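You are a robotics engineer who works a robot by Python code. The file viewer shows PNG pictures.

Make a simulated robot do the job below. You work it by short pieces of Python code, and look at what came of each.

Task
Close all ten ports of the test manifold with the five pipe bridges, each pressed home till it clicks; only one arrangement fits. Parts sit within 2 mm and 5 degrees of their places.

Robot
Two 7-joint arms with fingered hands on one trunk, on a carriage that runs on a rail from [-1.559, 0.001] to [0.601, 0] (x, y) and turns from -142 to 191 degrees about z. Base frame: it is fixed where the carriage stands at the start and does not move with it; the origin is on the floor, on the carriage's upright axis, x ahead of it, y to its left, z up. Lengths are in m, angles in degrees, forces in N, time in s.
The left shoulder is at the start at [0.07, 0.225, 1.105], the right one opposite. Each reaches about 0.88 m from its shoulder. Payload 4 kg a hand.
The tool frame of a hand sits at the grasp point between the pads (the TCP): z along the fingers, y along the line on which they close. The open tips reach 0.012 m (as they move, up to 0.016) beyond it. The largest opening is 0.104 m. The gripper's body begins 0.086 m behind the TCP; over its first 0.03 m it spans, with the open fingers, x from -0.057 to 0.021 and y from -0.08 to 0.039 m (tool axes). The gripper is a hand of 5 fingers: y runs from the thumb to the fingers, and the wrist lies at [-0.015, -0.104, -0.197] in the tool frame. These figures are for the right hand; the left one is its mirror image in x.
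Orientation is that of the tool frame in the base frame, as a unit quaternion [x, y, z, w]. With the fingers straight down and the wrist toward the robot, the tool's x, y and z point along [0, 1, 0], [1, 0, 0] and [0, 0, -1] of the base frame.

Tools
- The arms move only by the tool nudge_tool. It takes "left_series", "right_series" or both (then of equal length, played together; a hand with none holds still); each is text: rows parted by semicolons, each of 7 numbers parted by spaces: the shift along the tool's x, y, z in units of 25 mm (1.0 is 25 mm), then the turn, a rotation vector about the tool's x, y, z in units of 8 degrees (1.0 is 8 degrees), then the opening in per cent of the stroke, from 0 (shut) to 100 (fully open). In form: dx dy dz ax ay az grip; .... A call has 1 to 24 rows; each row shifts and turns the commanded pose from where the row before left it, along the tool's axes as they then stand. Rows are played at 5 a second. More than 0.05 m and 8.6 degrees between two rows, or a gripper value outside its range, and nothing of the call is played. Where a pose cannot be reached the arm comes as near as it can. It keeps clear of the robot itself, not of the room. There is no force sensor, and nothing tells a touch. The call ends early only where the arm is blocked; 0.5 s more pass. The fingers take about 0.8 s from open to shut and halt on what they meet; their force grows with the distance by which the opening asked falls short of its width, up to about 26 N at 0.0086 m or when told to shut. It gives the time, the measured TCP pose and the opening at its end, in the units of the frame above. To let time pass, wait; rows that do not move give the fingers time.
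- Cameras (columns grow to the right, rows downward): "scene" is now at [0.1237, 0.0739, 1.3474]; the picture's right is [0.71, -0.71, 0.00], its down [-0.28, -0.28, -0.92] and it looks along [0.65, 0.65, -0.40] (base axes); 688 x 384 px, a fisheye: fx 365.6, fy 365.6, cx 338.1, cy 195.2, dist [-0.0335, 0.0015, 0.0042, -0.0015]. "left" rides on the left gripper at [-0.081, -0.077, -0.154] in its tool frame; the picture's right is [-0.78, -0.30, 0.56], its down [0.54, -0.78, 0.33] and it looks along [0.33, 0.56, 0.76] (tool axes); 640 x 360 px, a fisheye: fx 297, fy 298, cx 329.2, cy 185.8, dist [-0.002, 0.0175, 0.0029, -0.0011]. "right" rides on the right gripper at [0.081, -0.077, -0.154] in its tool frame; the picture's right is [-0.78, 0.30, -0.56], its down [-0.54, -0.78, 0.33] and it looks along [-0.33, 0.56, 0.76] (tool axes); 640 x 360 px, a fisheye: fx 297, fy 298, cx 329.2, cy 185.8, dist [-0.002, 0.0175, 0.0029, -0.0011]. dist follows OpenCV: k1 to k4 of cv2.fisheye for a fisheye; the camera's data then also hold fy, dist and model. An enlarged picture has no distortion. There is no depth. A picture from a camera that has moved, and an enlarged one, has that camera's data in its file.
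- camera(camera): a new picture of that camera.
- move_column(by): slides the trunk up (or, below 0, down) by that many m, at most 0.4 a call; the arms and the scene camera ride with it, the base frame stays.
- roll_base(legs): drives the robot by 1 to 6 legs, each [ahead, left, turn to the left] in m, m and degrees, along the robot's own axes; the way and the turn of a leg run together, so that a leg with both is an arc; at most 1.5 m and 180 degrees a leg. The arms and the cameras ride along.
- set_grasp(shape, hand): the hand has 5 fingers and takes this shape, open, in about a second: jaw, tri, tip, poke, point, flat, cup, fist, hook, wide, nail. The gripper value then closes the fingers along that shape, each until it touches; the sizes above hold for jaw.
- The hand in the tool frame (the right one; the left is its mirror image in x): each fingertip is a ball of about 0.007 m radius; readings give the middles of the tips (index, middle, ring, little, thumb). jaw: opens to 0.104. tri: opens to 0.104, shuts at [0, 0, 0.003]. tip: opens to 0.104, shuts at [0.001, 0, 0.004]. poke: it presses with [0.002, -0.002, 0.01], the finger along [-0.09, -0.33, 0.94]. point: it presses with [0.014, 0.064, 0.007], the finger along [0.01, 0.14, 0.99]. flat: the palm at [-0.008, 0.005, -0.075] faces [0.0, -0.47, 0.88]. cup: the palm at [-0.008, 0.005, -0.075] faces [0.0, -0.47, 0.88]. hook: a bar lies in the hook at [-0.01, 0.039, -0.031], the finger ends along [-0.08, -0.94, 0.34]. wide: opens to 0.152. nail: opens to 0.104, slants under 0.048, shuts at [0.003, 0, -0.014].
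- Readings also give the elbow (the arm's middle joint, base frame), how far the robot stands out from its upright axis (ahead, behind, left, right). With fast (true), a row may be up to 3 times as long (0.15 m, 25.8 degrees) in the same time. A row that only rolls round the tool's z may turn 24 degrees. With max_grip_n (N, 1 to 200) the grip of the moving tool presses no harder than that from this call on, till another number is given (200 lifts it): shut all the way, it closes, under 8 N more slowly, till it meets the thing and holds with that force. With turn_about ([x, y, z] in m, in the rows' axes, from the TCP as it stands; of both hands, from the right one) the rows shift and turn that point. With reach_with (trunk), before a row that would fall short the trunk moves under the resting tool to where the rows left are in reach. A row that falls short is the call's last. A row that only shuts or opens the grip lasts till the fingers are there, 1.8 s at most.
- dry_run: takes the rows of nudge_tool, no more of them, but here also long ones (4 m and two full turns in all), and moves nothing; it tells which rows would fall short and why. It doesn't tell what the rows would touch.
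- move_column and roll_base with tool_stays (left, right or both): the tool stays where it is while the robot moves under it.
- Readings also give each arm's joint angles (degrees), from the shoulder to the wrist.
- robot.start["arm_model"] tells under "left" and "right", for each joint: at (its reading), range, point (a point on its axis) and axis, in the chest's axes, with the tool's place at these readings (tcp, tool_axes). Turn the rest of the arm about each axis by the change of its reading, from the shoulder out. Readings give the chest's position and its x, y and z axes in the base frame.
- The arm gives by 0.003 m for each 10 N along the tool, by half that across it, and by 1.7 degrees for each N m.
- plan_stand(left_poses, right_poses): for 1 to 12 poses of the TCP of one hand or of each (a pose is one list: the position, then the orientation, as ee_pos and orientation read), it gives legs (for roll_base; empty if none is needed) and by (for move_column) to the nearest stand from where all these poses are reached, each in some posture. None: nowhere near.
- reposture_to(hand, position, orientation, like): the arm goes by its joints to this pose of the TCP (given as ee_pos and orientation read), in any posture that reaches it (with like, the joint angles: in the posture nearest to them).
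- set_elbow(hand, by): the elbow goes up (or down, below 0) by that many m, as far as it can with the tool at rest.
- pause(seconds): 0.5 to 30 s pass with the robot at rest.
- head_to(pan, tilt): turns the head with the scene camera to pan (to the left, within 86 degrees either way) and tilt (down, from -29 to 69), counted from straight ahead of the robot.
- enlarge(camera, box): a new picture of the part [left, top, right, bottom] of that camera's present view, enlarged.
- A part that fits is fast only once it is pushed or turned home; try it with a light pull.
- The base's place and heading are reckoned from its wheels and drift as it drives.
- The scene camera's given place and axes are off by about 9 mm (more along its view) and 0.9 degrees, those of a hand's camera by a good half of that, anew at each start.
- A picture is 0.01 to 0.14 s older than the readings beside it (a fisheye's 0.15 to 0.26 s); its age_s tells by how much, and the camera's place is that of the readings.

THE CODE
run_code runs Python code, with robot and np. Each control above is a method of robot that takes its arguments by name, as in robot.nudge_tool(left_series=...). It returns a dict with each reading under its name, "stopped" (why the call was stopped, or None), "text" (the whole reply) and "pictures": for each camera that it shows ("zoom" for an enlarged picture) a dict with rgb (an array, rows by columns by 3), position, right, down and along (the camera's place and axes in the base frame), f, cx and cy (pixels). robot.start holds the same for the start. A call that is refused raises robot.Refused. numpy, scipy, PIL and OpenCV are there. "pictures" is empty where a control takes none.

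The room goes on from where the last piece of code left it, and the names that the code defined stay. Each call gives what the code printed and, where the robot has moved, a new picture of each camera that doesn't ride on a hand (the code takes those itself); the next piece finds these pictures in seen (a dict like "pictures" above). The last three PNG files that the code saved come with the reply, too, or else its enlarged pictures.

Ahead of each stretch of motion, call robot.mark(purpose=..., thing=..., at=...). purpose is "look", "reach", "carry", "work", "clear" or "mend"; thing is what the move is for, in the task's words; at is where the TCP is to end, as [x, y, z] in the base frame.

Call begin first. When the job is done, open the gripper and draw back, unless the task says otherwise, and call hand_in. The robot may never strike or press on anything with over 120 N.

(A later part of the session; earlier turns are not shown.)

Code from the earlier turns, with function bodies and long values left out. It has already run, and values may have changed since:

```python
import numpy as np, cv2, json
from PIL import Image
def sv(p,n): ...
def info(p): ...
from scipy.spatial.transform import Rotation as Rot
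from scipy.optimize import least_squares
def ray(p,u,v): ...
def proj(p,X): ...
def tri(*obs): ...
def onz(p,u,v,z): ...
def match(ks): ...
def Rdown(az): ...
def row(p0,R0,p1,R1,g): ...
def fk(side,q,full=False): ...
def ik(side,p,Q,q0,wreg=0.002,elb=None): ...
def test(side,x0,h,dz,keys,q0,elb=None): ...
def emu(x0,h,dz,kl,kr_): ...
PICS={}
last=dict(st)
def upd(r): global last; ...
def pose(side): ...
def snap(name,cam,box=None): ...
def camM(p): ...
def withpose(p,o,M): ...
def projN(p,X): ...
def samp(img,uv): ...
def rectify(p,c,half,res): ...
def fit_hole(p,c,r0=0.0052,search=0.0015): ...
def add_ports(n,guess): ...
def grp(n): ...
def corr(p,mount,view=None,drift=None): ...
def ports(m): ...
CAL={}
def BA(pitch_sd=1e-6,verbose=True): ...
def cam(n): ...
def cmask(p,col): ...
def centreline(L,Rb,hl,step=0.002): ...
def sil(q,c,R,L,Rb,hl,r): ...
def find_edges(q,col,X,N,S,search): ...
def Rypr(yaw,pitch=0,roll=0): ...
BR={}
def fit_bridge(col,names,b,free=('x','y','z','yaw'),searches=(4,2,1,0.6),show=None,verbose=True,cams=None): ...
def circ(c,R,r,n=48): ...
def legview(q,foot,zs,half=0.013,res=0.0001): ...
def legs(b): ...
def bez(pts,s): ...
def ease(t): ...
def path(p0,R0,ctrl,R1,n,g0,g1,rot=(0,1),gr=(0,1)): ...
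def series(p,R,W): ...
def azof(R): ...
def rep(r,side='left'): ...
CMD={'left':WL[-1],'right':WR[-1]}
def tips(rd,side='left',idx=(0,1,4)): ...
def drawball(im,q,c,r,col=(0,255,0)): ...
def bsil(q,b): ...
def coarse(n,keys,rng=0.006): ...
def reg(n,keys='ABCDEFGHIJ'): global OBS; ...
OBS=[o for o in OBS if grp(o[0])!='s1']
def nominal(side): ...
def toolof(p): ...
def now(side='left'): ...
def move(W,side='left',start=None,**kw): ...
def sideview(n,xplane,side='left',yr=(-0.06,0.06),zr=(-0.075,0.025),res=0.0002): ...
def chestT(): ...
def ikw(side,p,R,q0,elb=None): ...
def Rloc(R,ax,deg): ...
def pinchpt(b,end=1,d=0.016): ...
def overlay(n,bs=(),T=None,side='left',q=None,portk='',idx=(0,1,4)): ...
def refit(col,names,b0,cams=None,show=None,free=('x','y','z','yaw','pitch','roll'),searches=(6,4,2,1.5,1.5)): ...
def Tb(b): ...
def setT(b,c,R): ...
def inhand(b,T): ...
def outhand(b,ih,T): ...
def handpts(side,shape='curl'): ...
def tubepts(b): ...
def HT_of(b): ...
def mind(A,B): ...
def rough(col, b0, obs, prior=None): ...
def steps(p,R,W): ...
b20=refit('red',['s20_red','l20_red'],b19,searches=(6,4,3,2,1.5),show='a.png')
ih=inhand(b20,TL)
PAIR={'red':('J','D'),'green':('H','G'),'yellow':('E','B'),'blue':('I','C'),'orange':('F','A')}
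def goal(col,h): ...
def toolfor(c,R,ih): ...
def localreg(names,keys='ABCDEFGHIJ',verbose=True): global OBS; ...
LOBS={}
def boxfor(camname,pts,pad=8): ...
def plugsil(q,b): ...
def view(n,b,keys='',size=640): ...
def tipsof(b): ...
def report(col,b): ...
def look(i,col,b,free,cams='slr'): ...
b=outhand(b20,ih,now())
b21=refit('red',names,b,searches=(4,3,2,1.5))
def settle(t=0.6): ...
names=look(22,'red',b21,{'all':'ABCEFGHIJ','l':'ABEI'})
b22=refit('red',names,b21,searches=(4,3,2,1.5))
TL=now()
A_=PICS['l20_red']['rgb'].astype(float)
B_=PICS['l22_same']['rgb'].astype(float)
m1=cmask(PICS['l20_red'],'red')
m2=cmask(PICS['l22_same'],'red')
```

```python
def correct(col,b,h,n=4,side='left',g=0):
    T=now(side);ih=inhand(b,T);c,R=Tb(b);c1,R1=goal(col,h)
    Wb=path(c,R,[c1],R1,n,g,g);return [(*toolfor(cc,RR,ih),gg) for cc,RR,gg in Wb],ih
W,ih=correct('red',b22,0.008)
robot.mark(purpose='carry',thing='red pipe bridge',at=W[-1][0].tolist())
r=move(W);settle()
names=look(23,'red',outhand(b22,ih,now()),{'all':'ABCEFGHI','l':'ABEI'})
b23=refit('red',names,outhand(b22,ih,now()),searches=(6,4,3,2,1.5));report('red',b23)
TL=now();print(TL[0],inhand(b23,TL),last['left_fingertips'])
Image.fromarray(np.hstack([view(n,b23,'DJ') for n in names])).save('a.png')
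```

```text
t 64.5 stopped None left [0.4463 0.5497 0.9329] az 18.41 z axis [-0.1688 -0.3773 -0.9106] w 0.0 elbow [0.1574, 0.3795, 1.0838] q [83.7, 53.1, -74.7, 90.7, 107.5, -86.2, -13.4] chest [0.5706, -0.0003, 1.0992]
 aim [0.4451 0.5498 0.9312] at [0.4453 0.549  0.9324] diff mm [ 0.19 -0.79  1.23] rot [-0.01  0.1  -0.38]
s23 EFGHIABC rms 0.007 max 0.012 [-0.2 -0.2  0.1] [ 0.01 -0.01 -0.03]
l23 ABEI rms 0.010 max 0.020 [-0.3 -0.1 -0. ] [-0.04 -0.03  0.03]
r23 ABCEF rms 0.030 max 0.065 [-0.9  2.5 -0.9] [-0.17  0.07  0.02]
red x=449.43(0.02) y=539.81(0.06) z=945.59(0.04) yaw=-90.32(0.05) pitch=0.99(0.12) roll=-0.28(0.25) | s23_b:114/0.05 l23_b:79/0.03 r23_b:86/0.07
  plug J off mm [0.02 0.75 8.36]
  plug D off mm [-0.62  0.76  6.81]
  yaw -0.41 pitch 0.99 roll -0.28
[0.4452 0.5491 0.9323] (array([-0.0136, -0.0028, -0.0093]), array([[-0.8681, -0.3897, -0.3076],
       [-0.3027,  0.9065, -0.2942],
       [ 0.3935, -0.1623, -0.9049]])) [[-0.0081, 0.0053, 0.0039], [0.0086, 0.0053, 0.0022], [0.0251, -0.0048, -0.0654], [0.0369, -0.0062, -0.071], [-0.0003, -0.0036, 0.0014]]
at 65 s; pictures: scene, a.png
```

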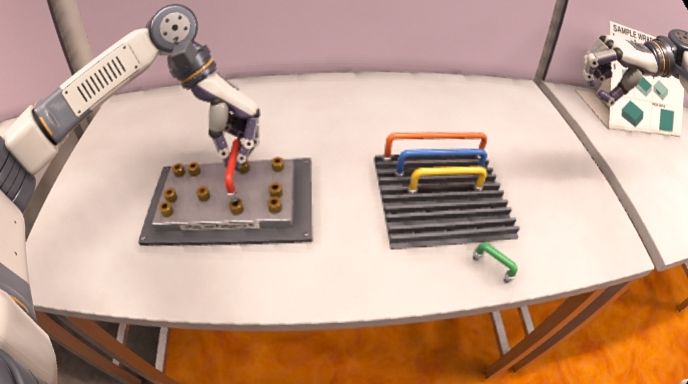

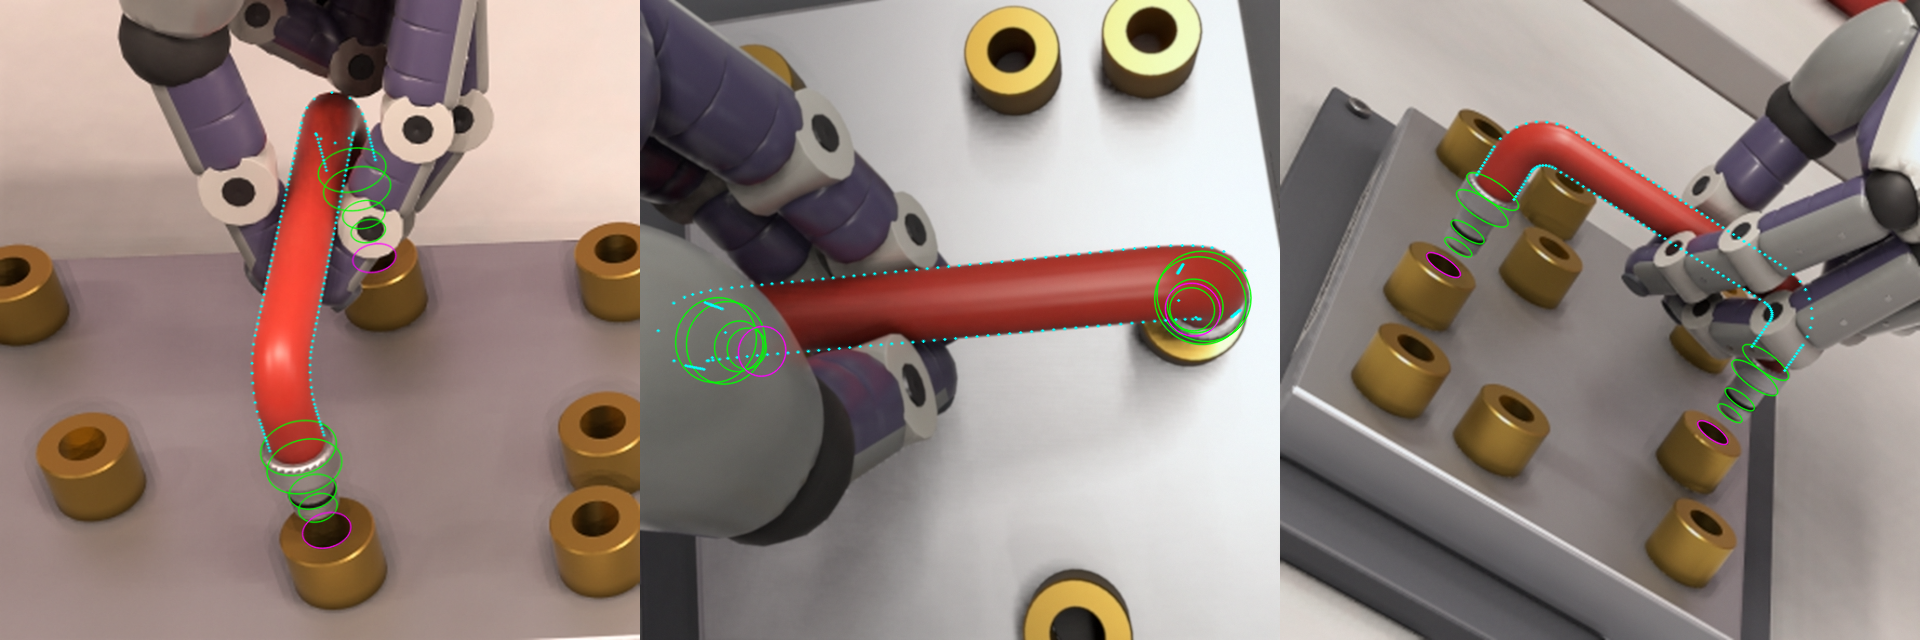

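```python
def lower(col,b,hs,side='left',g=0):
    T=now(side);ih=inhand(b,T)
    return [(*toolfor(*goal(col,h),ih),g) for h in hs],ih
W,ih=lower('red',b23,[0.0045,0.0025,0.001,-0.0005,-0.002,-0.004,-0.007])
robot.mark(purpose='carry',thing='red pipe bridge',at=W[-1][0].tolist())
r=move(W);settle()
names=look(24,'red',outhand(b23,ih,now()),{'all':'ABCEFGHI','l':'ABEI'})
b24=refit('red',names,outhand(b23,ih,now()),searches=(6,4,3,2,1.5));report('red',b24)
TL=now();print(TL[0],inhand(b24,TL),last['left_fingertips'])
Image.fromarray(np.hstack([view(n,b24,'DJ') for n in names])).save('a.png')
```

```text
t 67.0 stopped None left [0.4442 0.5485 0.9166] az 18.69 z axis [-0.1655 -0.3925 -0.9047] w 0.0 elbow [0.1561, 0.3811, 1.0769] q [82.1, 53.0, -75.0, 90.4, 107.1, -85.2, -13.6] chest [0.5705, -0.0002, 1.0992]
 aim [0.4453 0.5488 0.9176] at [0.4453 0.5492 0.917 ] diff mm [ 0.    0.4  -0.62] rot [0.04 0.29 0.05]
s24 EFGHIABC rms 0.008 max 0.015 [-0.3 -0.3  0.2] [ 0.01 -0.02 -0.03]
l24 ABEI rms 0.008 max 0.015 [-0.4 -0.7  0.7] [-0.05  0.01  0.04]
r24 ABCEF rms 0.032 max 0.071 [-0.9  2.6 -0.7] [-0.17  0.06  0.02]
red x=449.24(0.02) y=539.66(0.06) z=931.06(0.04) yaw=-89.92(0.05) pitch=0.20(0.12) roll=-0.18(0.25) | s24_b:120/0.07 l24_b:80/0.06 r24_b:87/0.08
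  plug J off mm [-0.4   0.03 -6.79]
  plug D off mm [-0.42  0.03 -7.11]
  yaw -0.01 pitch 0.20 roll -0.18
[0.4452 0.5491 0.917 ] (array([-0.0141, -0.0034, -0.0097]), array([[-0.8668, -0.3912, -0.3093],
       [-0.3029,  0.9057, -0.2966],
       [ 0.3961, -0.1634, -0.9035]])) [[-0.0081, 0.0053, 0.0039], [0.0086, 0.0053, 0.0022], [0.0251, -0.0048, -0.0654], [0.0369, -0.0062, -0.071], [-0.0003, -0.0036, 0.0014]]
at 68 s; pictures: scene, a.png
```

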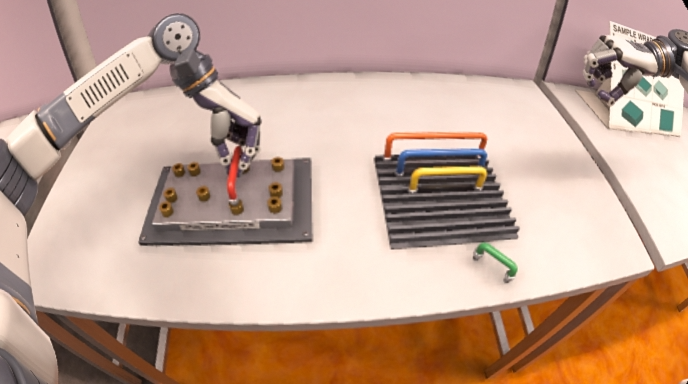

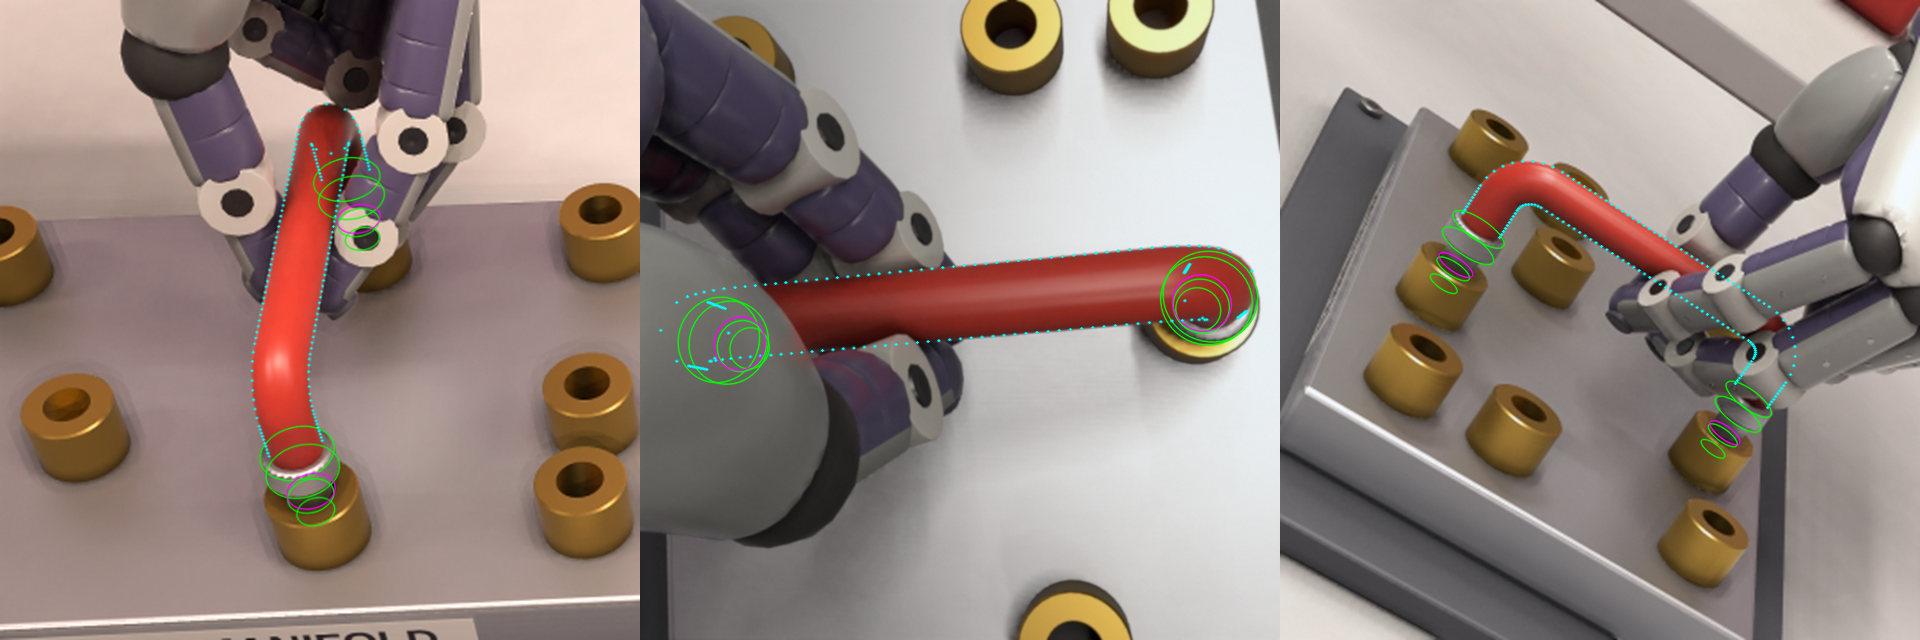

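```python
p0,R0_=now()
W=[(p0-[0,0,z],R0_,0) for z in (0.0025,0.005,0.0078)]
robot.mark(purpose='work',thing='red pipe bridge',at=W[-1][0].tolist())
r=move(W);settle()
b=dict(b24,z=b24['z']-0.005)
names=look(25,'red',b,{'all':'ABCEFGHI','l':'ABEI'})
b25=refit('red',names,b,searches=(6,4,3,2,1.5));report('red',b25)
TL=now();print(TL[0],inhand(b25,TL),last['left_fingertips'])
Image.fromarray(np.hstack([view(n,b25,'DJ') for n in names])).save('a.png')
```

```text
t 68.6 stopped None left [0.4455 0.5488 0.9108] az 18.71 z axis [-0.1661 -0.39   -0.9057] w 0.0 elbow [0.1546, 0.3818, 1.0713] q [81.4, 53.0, -75.2, 90.4, 106.7, -84.6, -14.0] chest [0.5705, -0.0003, 1.0992]
 aim [0.4452 0.5491 0.9092] at [0.4451 0.5497 0.9101] diff mm [-0.1   0.63  0.94] rot [ 0.04 -0.1   0.03]
s25 EFGHIABC rms 0.009 max 0.020 [-0.3 -0.2  0.2] [ 0.01 -0.02 -0.02]
l25 ABEI rms 0.009 max 0.021 [-0.3 -1.1  0.6] [-0.03  0.04  0.01]
r25 ABCFG rms 0.029 max 0.061 [-0.8  2.8 -0.6] [-0.18  0.05  0.04]
red x=449.25(0.02) y=540.06(0.07) z=925.51(0.04) yaw=-89.83(0.06) pitch=-0.78(0.13) roll=-0.14(0.24) | s25_b:123/0.09 l25_b:78/0.07 r25_b:87/0.07
  plug J off mm [ -0.44  -0.29 -13.12]
  plug D off mm [ -0.31  -0.28 -11.89]
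  yaw 0.08 pitch -0.78 roll -0.14
[0.4451 0.5497 0.91  ] (array([-0.0147, -0.0038, -0.0109]), array([[-0.8724, -0.39  , -0.2945],
       [-0.3072,  0.9063, -0.2903],
       [ 0.3801, -0.1628, -0.9105]])) [[-0.0081, 0.0053, 0.0039], [0.0086, 0.0053, 0.0022], [0.0251, -0.0048, -0.0654], [0.0369, -0.0062, -0.071], [-0.0003, -0.0036, 0.0014]]
at 69 s; pictures: scene, a.png
```

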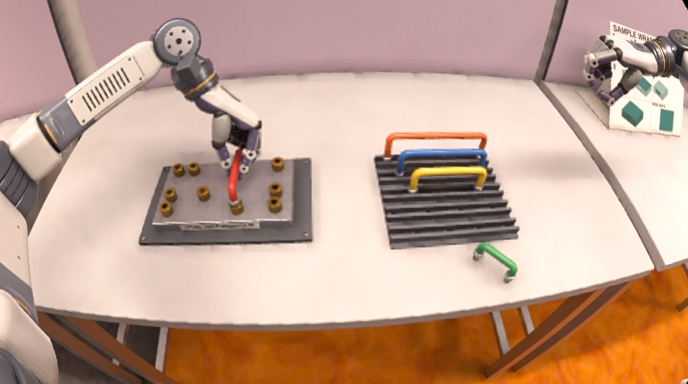

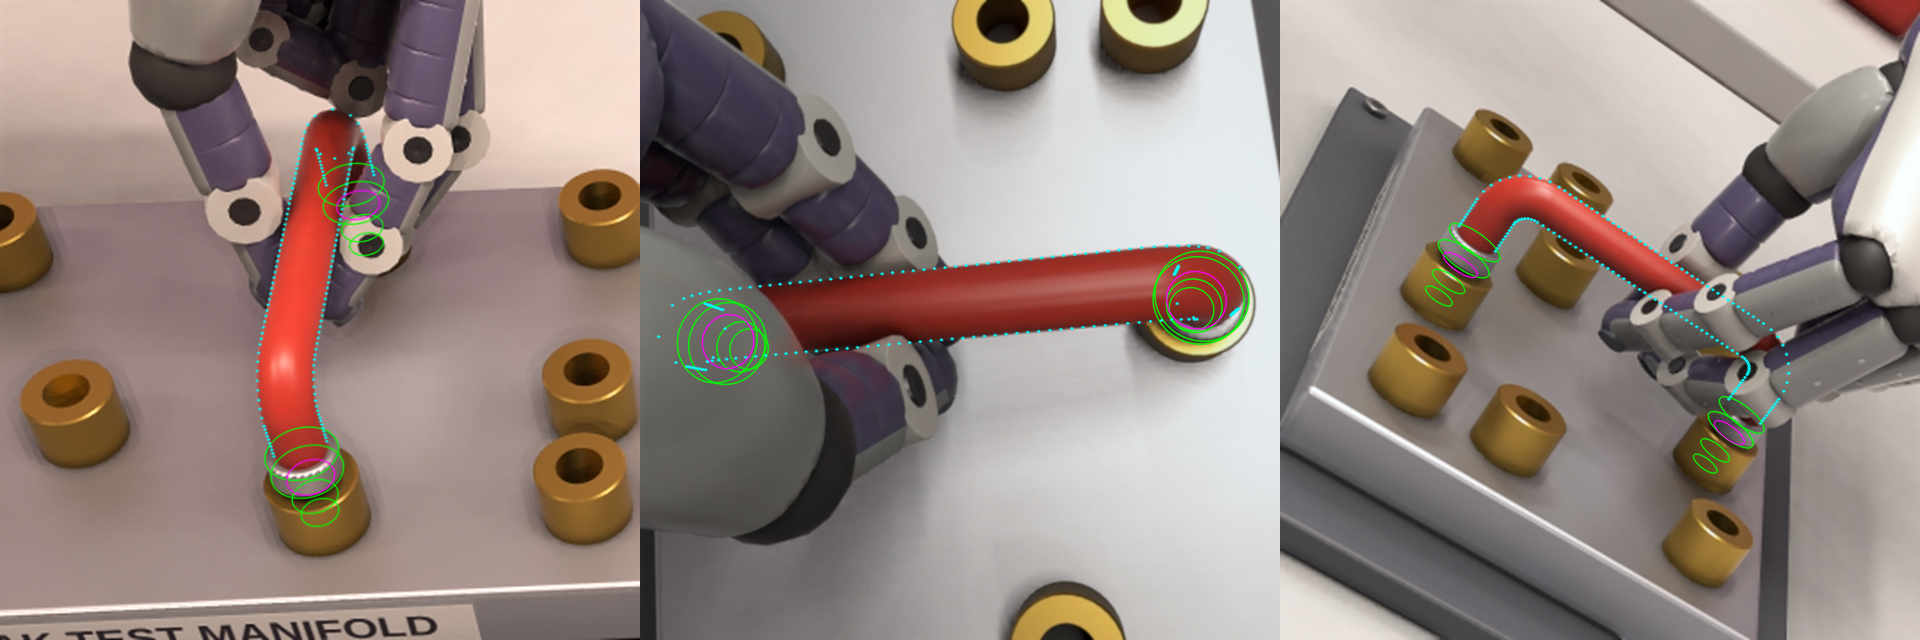

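```python
p0,R0_=now();Rp=Rdown(0);cx,cy=b25['x'],goal('red',0)[0][1]
top=np.array([cx+0.001,cy,0.951])
W=[(p0,R0_,28)]*2+[(p0-R0_[:,2]*s,R0_,28) for s in (0.008,0.02)]
W+=path(W[-1][0],R0_,[W[-1][0]+[0,0,0.024],top+[0,0.005,0.006],top],Rp,6,28,0,gr=(0.5,1))+[(top,Rp,0)]
print(steps(p0,R0_,W),[np.round(w[0],3).tolist()+[round(w[2])] for w in W])
robot.mark(purpose='work',thing='red pipe bridge (press home)',at=(top-[0,0,0.017]).tolist())
r=move(W,max_grip_n=14);settle();print(last['left_fingertips'])
names=look(26,'red',b25,{'all':'ABCEFGHI','l':'ABEI'})
b26=refit('red',names,b25,searches=(3,2,1.5));report('red',b26)
TL=now();print(TL[0],inhand(b26,TL))
Image.fromarray(np.hstack([overlay(n,[],TL) for n in names])).save('a.png')
```

```text
[np.float64(0.011999999999999988), np.float64(7.095865907948617)] [[0.445, 0.55, 0.91, 28], [0.445, 0.55, 0.91, 28], [0.446, 0.553, 0.917, 28], [0.448, 0.558, 0.928, 28], [0.448, 0.557, 0.932, 28], [0.449, 0.557, 0.938, 28], [0.449, 0.554, 0.946, 28], [0.449, 0.549, 0.952, 19], [0.45, 0.543, 0.953, 9], [0.45, 0.54, 0.951, 0], [0.45, 0.54, 0.951, 0]]
t 72.8 stopped None left [0.45   0.5402 0.9513] az 0.16 z axis [-0.0014  0.0042 -1.    ] w 0.0 elbow [0.1162, 0.3421, 1.073] q [78.3, 62.0, -67.0, 103.2, 110.1, -74.1, -38.9] chest [0.5696, 0.0, 1.1022]
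 aim [0.4503 0.5398 0.951 ] at [0.4506 0.5393 0.9525] diff mm [ 0.32 -0.45  1.51] rot [ 0.16  0.17 -0.01]
[[-0.0094, 0.0021, 0.0041], [0.0082, 0.0039, 0.0026], [0.0247, -0.0065, -0.0573], [0.0357, -0.0081, -0.063], [-0.0003, -0.0045, 0.0016]]
s26 EFGHIABC rms 0.011 max 0.029 [-0.3 -0.2  0.2] [ 0.01 -0.02 -0.03]
l26 ABE rms 0.014 max 0.019 [-0.9 -1.5 -1.6] [-0.08  0.07  0.04]
r26 ABCFGH rms 0.022 max 0.045 [-0.9  3.  -0.7] [-0.2   0.06  0.04]
red x=449.38(0.04) y=539.56(0.04) z=925.45(0.03) yaw=-89.99(0.06) pitch=-0.00(0.07) roll=0.11(0.19) | s26_b:91/0.03 l26_b:64/0.08 r26_b:152/0.08
  plug J off mm [  0.    -0.22 -12.57]
  plug D off mm [ -0.12  -0.22 -12.56]
  yaw -0.08 pitch -0.00 roll 0.11
[0.4504 0.5393 0.9524] (array([ 0.0002, -0.0009,  0.027 ]), array([[-1.    , -0.0004,  0.002 ],
       [-0.0004,  1.    , -0.0051],
       [-0.002 , -0.0051, -1.    ]]))
at 73 s; pictures: scene, a.png
```

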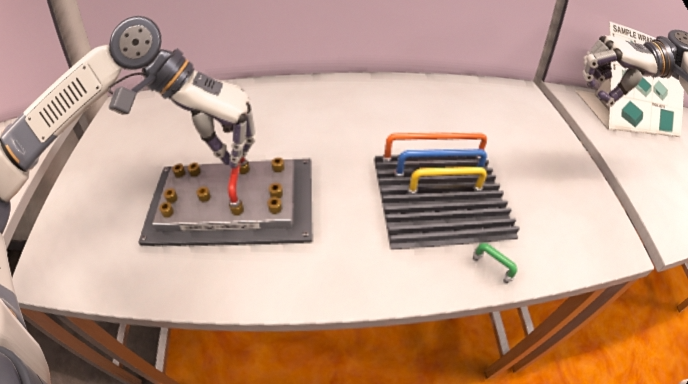

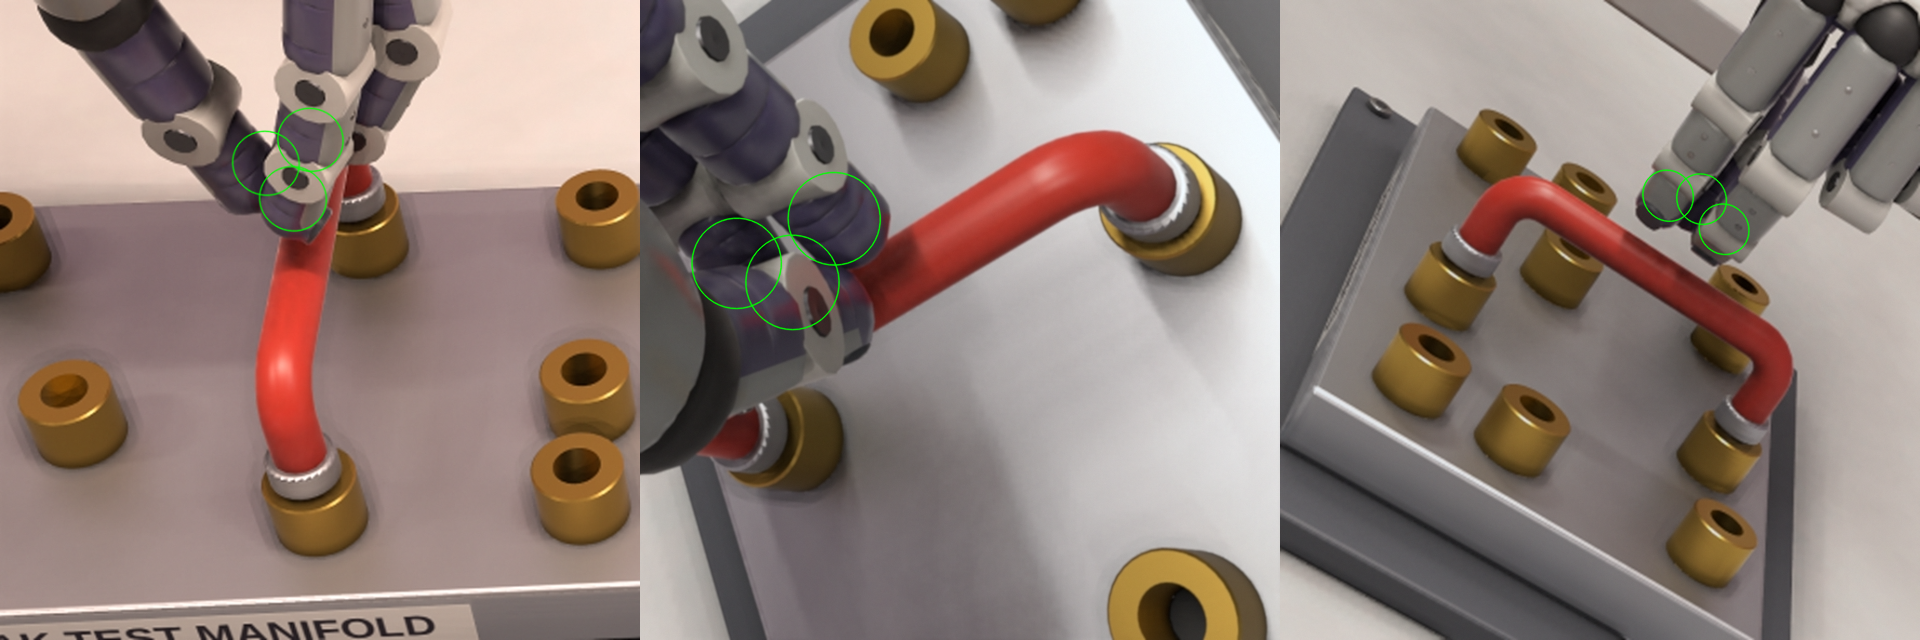

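```python
p0,R0_=now();z0=last['left_ee_pos'][2]
W=[(p0-[0,0,z],R0_,0) for z in (0.005,0.009,0.012,0.0145,0.017,0.017)]
robot.mark(purpose='work',thing='red pipe bridge (press home)',at=W[-1][0].tolist())
r=move(W);settle(0.5);print(last['left_fingertips'],z0-last['left_ee_pos'][2])
names=look(27,'red',b26,{'all':'ABCEFGHI','l':'ABEI'})
b27=refit('red',names,b26,searches=(3,2,1.5));report('red',b27)
TL=now();print(TL[0],inhand(b27,TL))
Image.fromarray(np.hstack([overlay(n,[],TL) for n in names])).save('a.png')
```

```text
t 74.9 stopped None left [0.4522 0.5387 0.9395] az 0.16 z axis [ 0.0085  0.0057 -0.9999] w 0.0 elbow [0.1169, 0.342, 1.0721] q [76.7, 62.2, -67.1, 103.3, 109.7, -72.6, -39.8] chest [0.5714, -0.0007, 1.1018]
 aim [0.4504 0.5393 0.9354] at [0.4512 0.5378 0.94  ] diff mm [ 0.84 -1.5   4.59] rot [ 0.14 -0.59  0.02]
[[-0.0086, 0.0006, 0.0021], [0.0081, 0.0017, 0.0011], [0.0245, -0.0041, -0.0659], [0.0366, -0.0039, -0.0696], [-0.0003, -0.0039, 0.0021]] 0.011700000000000044
s27 EFGHIABC rms 0.008 max 0.020 [-0.3 -0.3  0.2] [ 0.   -0.01 -0.02]
l27 ABE rms 0.016 max 0.027 [-0.5 -0.3 -0. ] [-0.02  0.03  0.  ]
r27 ABCFGH rms 0.022 max 0.042 [-1.1  2.3 -0.9] [-0.29 -0.03  0.1 ]
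red x=449.52(0.07) y=539.77(0.05) z=924.23(0.04) yaw=-90.11(0.13) pitch=0.09(0.09) roll=0.54(0.28) | s27_b:73/0.06 l27_b:48/0.10 r27_b:138/0.09
  plug J off mm [  0.55   0.06 -13.71]
  plug D off mm [  0.24   0.06 -13.85]
  yaw -0.20 pitch 0.09 roll 0.54
[0.4512 0.5379 0.94  ] (array([ 0.0018, -0.0018,  0.0158]), array([[-1.    , -0.003 ,  0.0026],
       [-0.003 ,  1.    , -0.0017],
       [-0.0026, -0.0017, -1.    ]]))
at 75 s; pictures: scene, a.png
```

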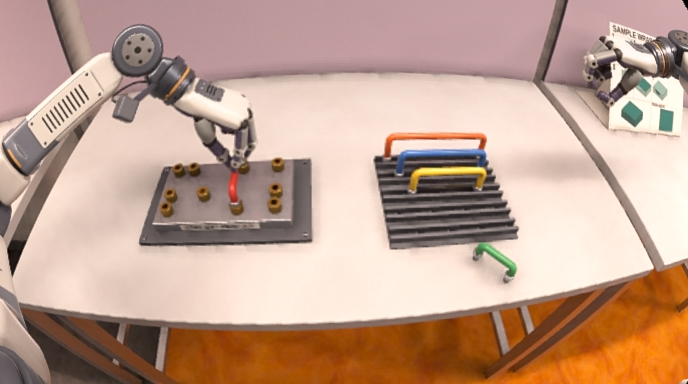

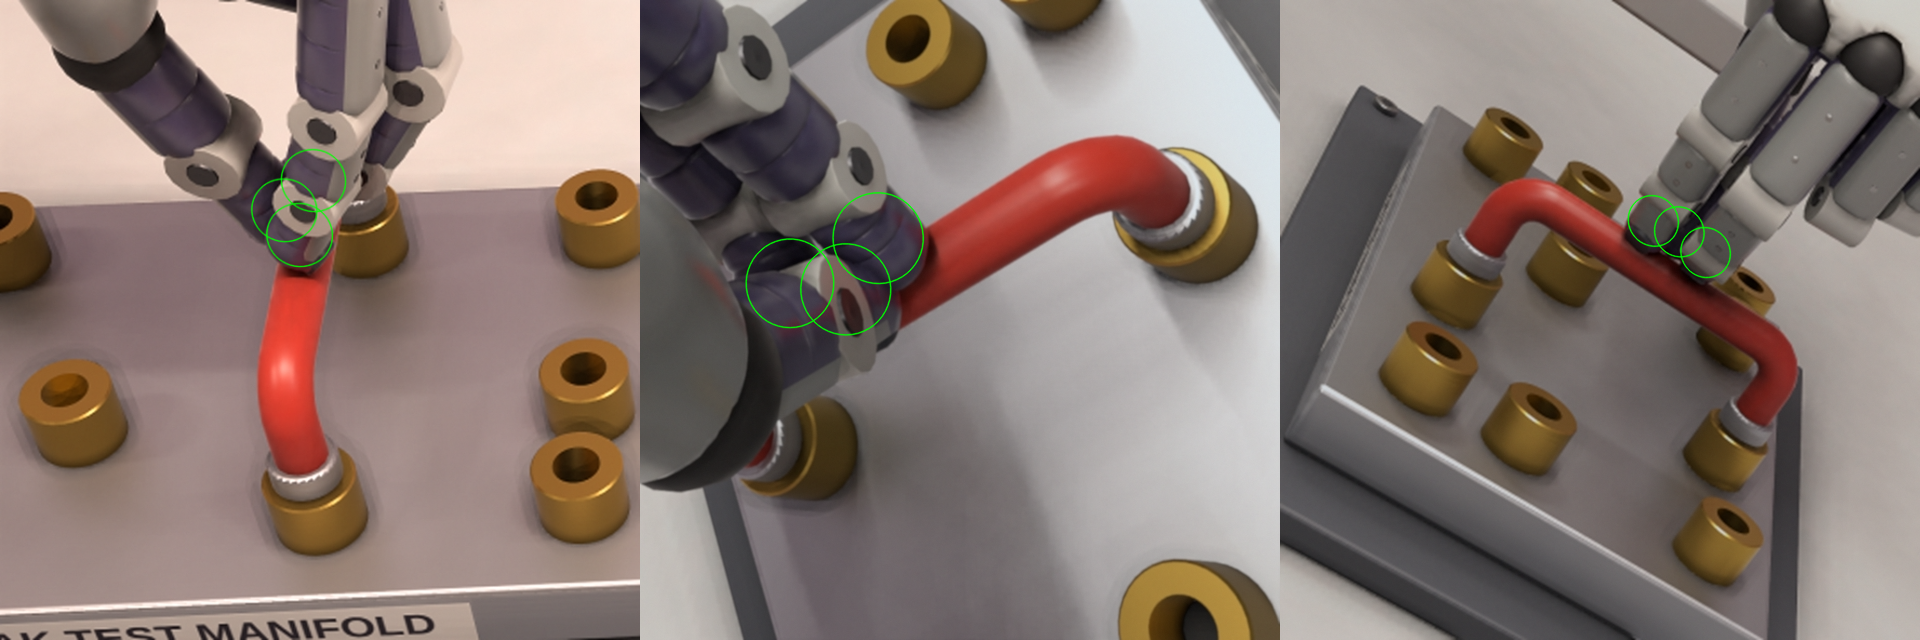

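```python
pc=np.array([0.4504,0.5393,0.9354])  # commanded pose of the press
def seq(start,R,pts): return [(np.array(p),R,g) for p,g in pts]
S=(pc,Rp)
pts=[(pc+[0,0,0.007],0),(pc+[0,0,0.009],24),(pc+[0,0,0.004],24),(pc+[0,0,-0.006],24),(pc+[0,0,-0.0125],24),(pc+[0,0,-0.0125],0)]
robot.mark(purpose='work',thing='red pipe bridge (light pull)',at=(pc+[0,0,-0.008]).tolist())
r=move(seq(pc,Rp,pts),start=S,max_grip_n=4);print(r['left_fingertips']);z0=now()[0][2]
p1=pts[-1][0]
r=move(seq(pc,Rp,[(p1+[0,0,0.002],0),(p1+[0,0,0.004],0)]),start=(p1,Rp));settle(0.5);print(last['left_fingertips'],now()[0][2]-z0)
names=look(28,'red',b27,{'all':'ABCEFGHI','l':'ABEI'})
b28=refit('red',names,b27,searches=(4,3,2,1.5));report('red',b28)
TL=now();print(TL[0],inhand(b28,TL))
Image.fromarray(np.hstack([overlay(n,[],TL) for n in names])).save('a.png')
```

```text
t 78.2 stopped None left [0.452  0.5383 0.9202] az 0.00 z axis [ 0.0042 -0.0014 -1.    ] w 0.0039 elbow [0.1128, 0.3382, 1.0634] q [74.6, 62.3, -67.5, 103.6, 108.7, -71.1, -40.6] chest [0.5708, -0.0007, 1.1013]
 aim [0.4504 0.5393 0.9229] at [0.4505 0.5381 0.921 ] diff mm [ 0.09 -1.16 -1.95] rot [-0.15 -0.12  0.03]
[[-0.0091, 0.0095, 0.0051], [0.0095, 0.0093, 0.0046], [0.0246, -0.0074, -0.0594], [0.0359, -0.008, -0.0645], [-0.0003, -0.013, 0.0028]]
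t 79.0 stopped None left [0.4511 0.5382 0.9225] az 0.16 z axis [ 0.     -0.0028 -1.    ] w 0.0034 elbow [0.1128, 0.3382, 1.0634] q [74.8, 62.3, -67.4, 103.6, 108.7, -71.5, -40.4] chest [0.5713, 0.0007, 1.1009]
 aim [0.4504 0.5393 0.9269] at [0.452  0.5392 0.9215] diff mm [ 1.58 -0.12 -5.38] rot [-0.17 -0.04 -0.05]
[[-0.0091, 0.0095, 0.0051], [0.0092, 0.0095, 0.0049], [0.0243, -0.006, -0.0627], [0.0357, -0.0071, -0.068], [0.0, -0.0109, 0.0028]] 0.000564448520287697
s28 EFGHIABC rms 0.008 max 0.023 [-0.3 -0.3  0.2] [ 0.01 -0.01 -0.03]
l28 ABE rms 0.019 max 0.034 [-1.3 -1.7  0.9] [-0.08  0.01  0.04]
r28 ABCFG rms 0.031 max 0.048 [-0.7  3.5  0.2] [-0.14 -0.14  0.12]
red x=449.46(0.04) y=539.81(0.05) z=924.30(0.04) yaw=-90.08(0.08) pitch=0.01(0.08) roll=0.66(0.26) | s28_b:111/0.12 l28_b:70/0.08 r28_b:112/0.11
  plug J off mm [  0.55   0.04 -13.7 ]
  plug D off mm [  0.29   0.04 -13.71]
  yaw -0.17 pitch 0.01 roll 0.66
[0.4519 0.5392 0.9215] (array([ 0.0006, -0.0024, -0.0028]), array([[-1.    , -0.0005, -0.003 ],
       [-0.0005,  0.9999, -0.0109],
       [ 0.003 , -0.0109, -0.9999]]))
at 79 s; pictures: scene, a.png
```

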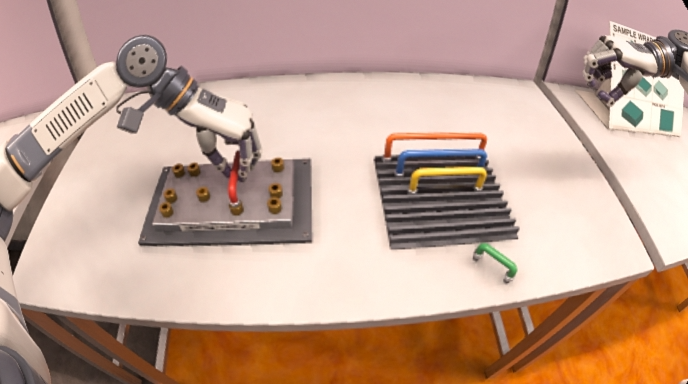

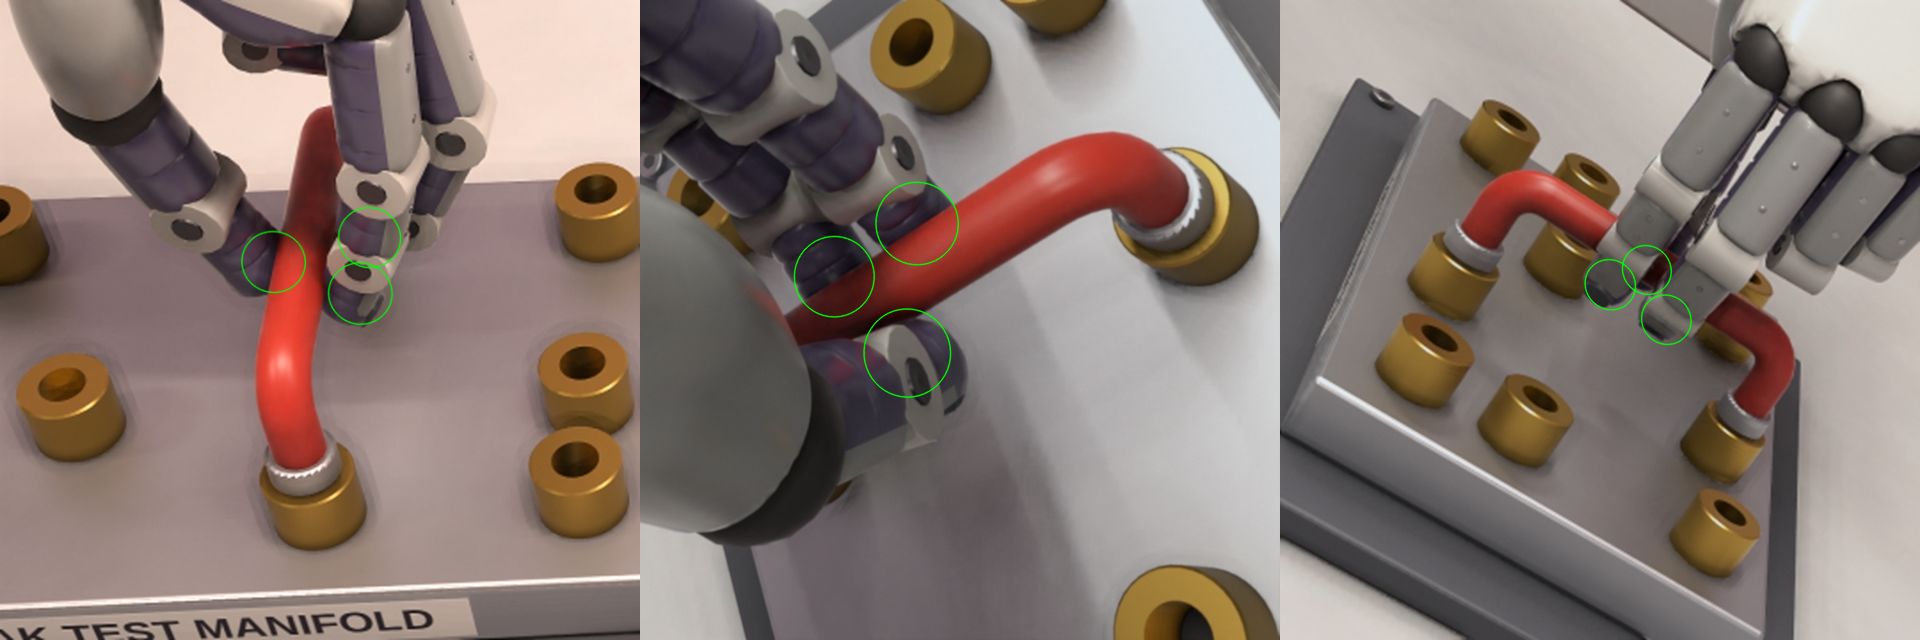

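```python
def toolreg(n):
    p=PICS[n];a,A=toolof(p);v=CAL['view'].get(grp(n))
    if v is None: return a,A
    o=np.array(p['position']);D=Rot.from_rotvec(v[3:]).as_matrix();return o+v[:3]+D@(a-o),D@A
SEAT={'red':b28}
pcmd=p1+[0,0,0.004]
g=BR['green'];hov=np.array([g['x'],g['y'],0.922]);Rg=Rdown(g['yaw']+90)
W=[(pcmd-[0,0,0.002],Rp,26),(pcmd-[0,0,0.002],Rp,26)]+path(pcmd,Rp,[pcmd+[0,0,0.13],(0.66,0.44,1.03),hov+[0,0,0.12],hov],Rg,19,26,26,rot=(0.15,0.9))
print(steps(pcmd,Rp,W),robot.dry_run(left_series=series(pcmd,Rp,W))['text'],[np.round(w[0],3).tolist() for w in W[:6]])
robot.mark(purpose='reach',thing='green pipe bridge',at=[g['x'],g['y'],0.889])
r=move(W,start=(pcmd,Rp));settle();print(last['left_fingertips'])
CMD['left']=W[-1]
sv(snap('l29_full','left'),'a.png')
```

```text
[np.float64(0.035550689889486564), np.float64(3.8097764593082837)] every row is in reach
left fingertips at the last pose, as now bent (base frame): [[0.843, 0.378, 0.916], [0.831, 0.392, 0.916], [0.809, 0.394, 0.983], [0.801, 0.401, 0.989], [0.822, 0.372, 0.918]] [[0.45, 0.539, 0.925], [0.45, 0.539, 0.925], [0.451, 0.539, 0.939], [0.455, 0.537, 0.955], [0.464, 0.533, 0.974], [0.481, 0.525, 0.991]]
t 84.1 stopped None left [0.829  0.3792 0.9202] az 41.07 z axis [-0.0026 -0.001  -1.    ] w 0.0285 elbow [0.4462, 0.4416, 1.1209] q [93.9, 1.5, -89.9, 105.7, 59.1, -75.8, 71.9] chest [0.5706, -0.0002, 1.0967]
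 aim [0.8302 0.3789 0.922 ] at [0.8303 0.3792 0.9205] diff mm [ 0.14  0.28 -1.48] rot [-0.09  0.   -0.12]
[[-0.0085, 0.021, 0.0034], [0.009, 0.0197, 0.0042], [0.0248, -0.0075, -0.0563], [0.0353, -0.0082, -0.0625], [0.0003, -0.0212, 0.0035]]
at 85 s; pictures: scene, a.png
```

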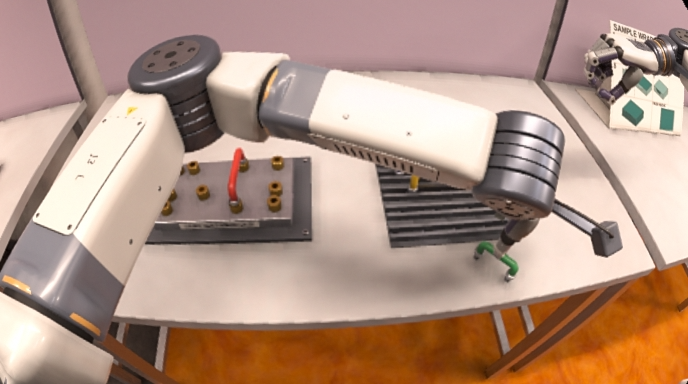

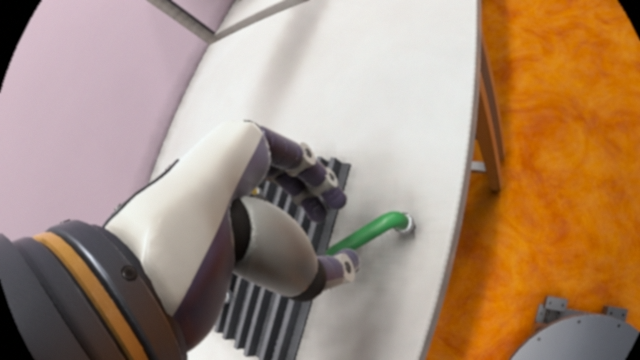

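```python
TL=now();pts=list(tubepts(g))+[TL[0]+TL[1]@np.array(last['left_fingertips'][i])+[0,0,dz] for i in (0,1,4) for dz in (0,0.015)]
names=[]
for cn,pad in (('scene',10),('left',16),('right',10)):
    n=cn[0]+'29_b';snap(n,cn,boxfor(cn,pts,pad));names.append(n)
    bb=refit('green',[n],g,free=('x','y','yaw'),searches=(5,3,2,1.5));print('   in tool',inhand(bb,TL)[0])
Image.fromarray(np.hstack([overlay(n,[g],TL) for n in names])).save('a.png')
```

```text
green x=829.65(0.03) y=379.04(0.04) yaw=-48.74(0.11) | s29_b:117/0.03
   in tool [ 0.0008 -0.0006  0.033 ]
green x=830.10(0.13) y=378.60(0.15) yaw=-48.72(0.12) | l29_b:89/0.08
   in tool [ 0.0002 -0.0006  0.033 ]
green x=830.33(0.05) y=376.60(0.03) yaw=-48.98(0.11) | r29_b:110/0.04
   in tool [-0.0015 -0.0017  0.033 ]
at 85 s; pictures: a.png
```

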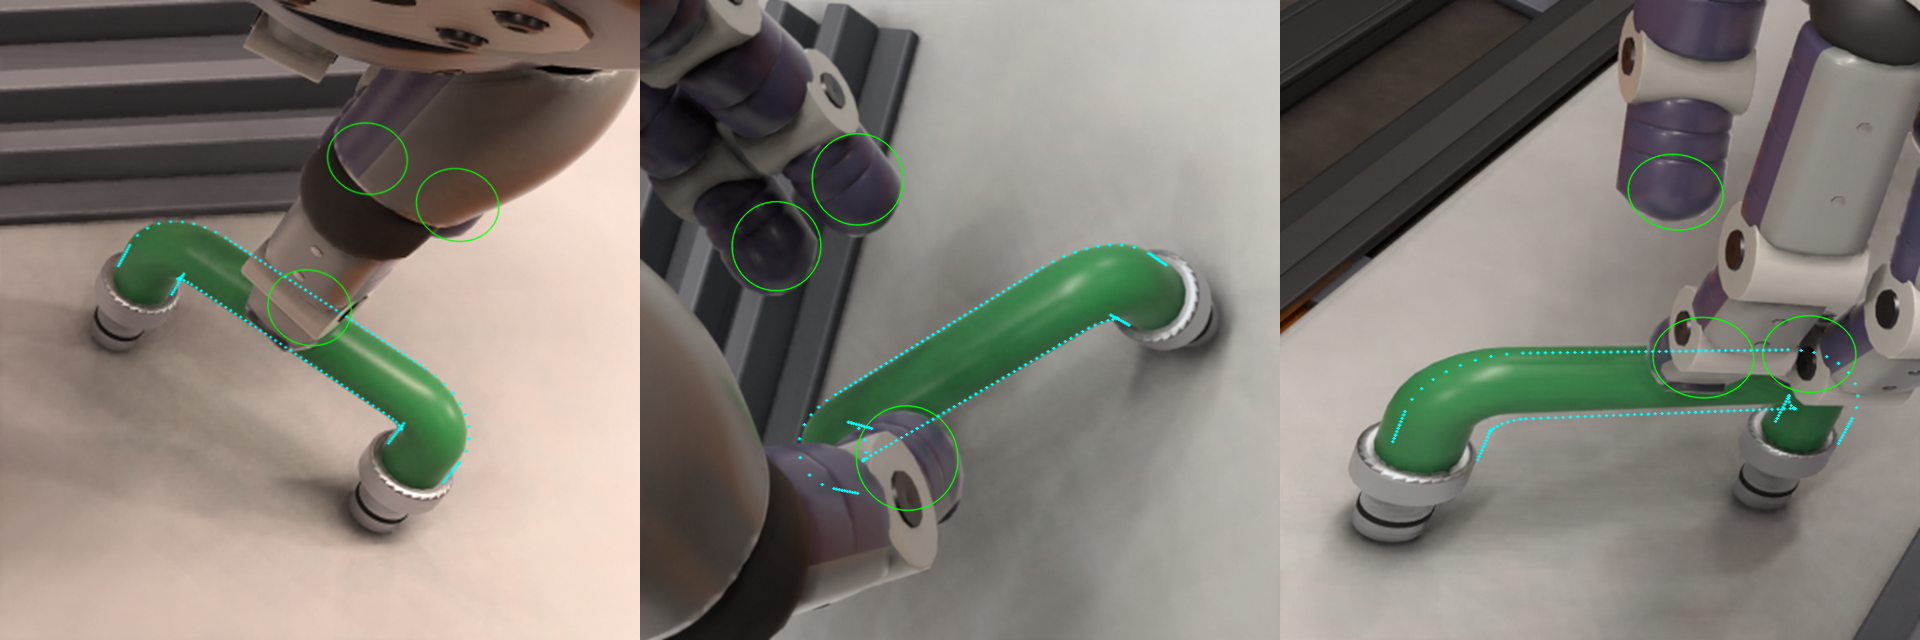

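```python
pc,Rc,_=CMD['left'];pg=pc+Rc@np.array([0.0003,0.0005,0.032])
W=path(pc,Rc,[pg],Rc,4,26,26)+[(pg,Rc,26),(pg,Rc,0)]
robot.mark(purpose='reach',thing='green pipe bridge',at=pg.tolist())
r=move(W,start=(pc,Rc),max_grip_n=3);settle();print(last['left_fingertips'],last['left_width']);CMD['left']=W[-1]
def look2(i,b,pads=(10,16,10),cams=('scene','left','right')):
    TL=now();pts=list(tubepts(b))+[TL[0]+TL[1]@np.array(last['left_fingertips'][k])+[0,0,dz] for k in (0,1,4) for dz in (0,0.015)];names=[]
    for cn,pad in zip(cams,pads):
        n=cn[0]+'%d_b'%i;snap(n,cn,boxfor(cn,pts,pad));names.append(n)
    return names,TL
names,TL=look2(30,g)
for n in names:
    bb=refit('green',[n],g,searches=(5,3,2,1.5));print('   in tool',inhand(bb,TL)[0])
Image.fromarray(np.hstack([overlay(n,[g],TL) for n in names])).save('a.png')
```

```text
t 87.2 stopped None left [0.8313 0.3801 0.8887] az 41.07 z axis [-0.0026 -0.001  -1.    ] w 0.0075 elbow [0.4452, 0.4443, 1.1064] q [90.0, 1.3, -93.6, 105.6, 53.8, -73.6, 73.5] chest [0.5712, 0.0002, 1.107]
 aim [0.8304 0.3795 0.89  ] at [0.8302 0.3792 0.8887] diff mm [-0.12 -0.22 -1.29] rot [-0.15 -0.02 -0.05]
[[-0.0089, 0.0086, 0.0048], [0.0081, 0.0102, 0.0038], [0.0247, -0.0064, -0.0606], [0.0375, -0.0073, -0.0657], [-0.001, -0.0139, 0.0026]] 0.006
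green x=828.17(0.36) y=377.96(0.31) z=887.63(0.56) yaw=-51.50(0.42) pitch=-0.25(0.58) roll=2.50(1.76) | s30_b:107/0.05
   in tool [ 0.0005 -0.0023  0.0011]
green x=832.81(0.25) y=381.57(0.73) z=874.27(1.20) yaw=-58.59(0.38) pitch=-11.54(0.80) roll=-10.23(1.87) | l30_b:117/0.37
   in tool [0.0002 0.0036 0.0144]
green x=828.32(1.31) y=373.22(0.34) z=886.80(1.24) yaw=-46.21(0.34) pitch=-4.63(0.56) roll=14.54(1.57) | r30_b:84/0.07
   in tool [-0.0032 -0.0053  0.0019]
at 88 s; pictures: scene, a.png
```

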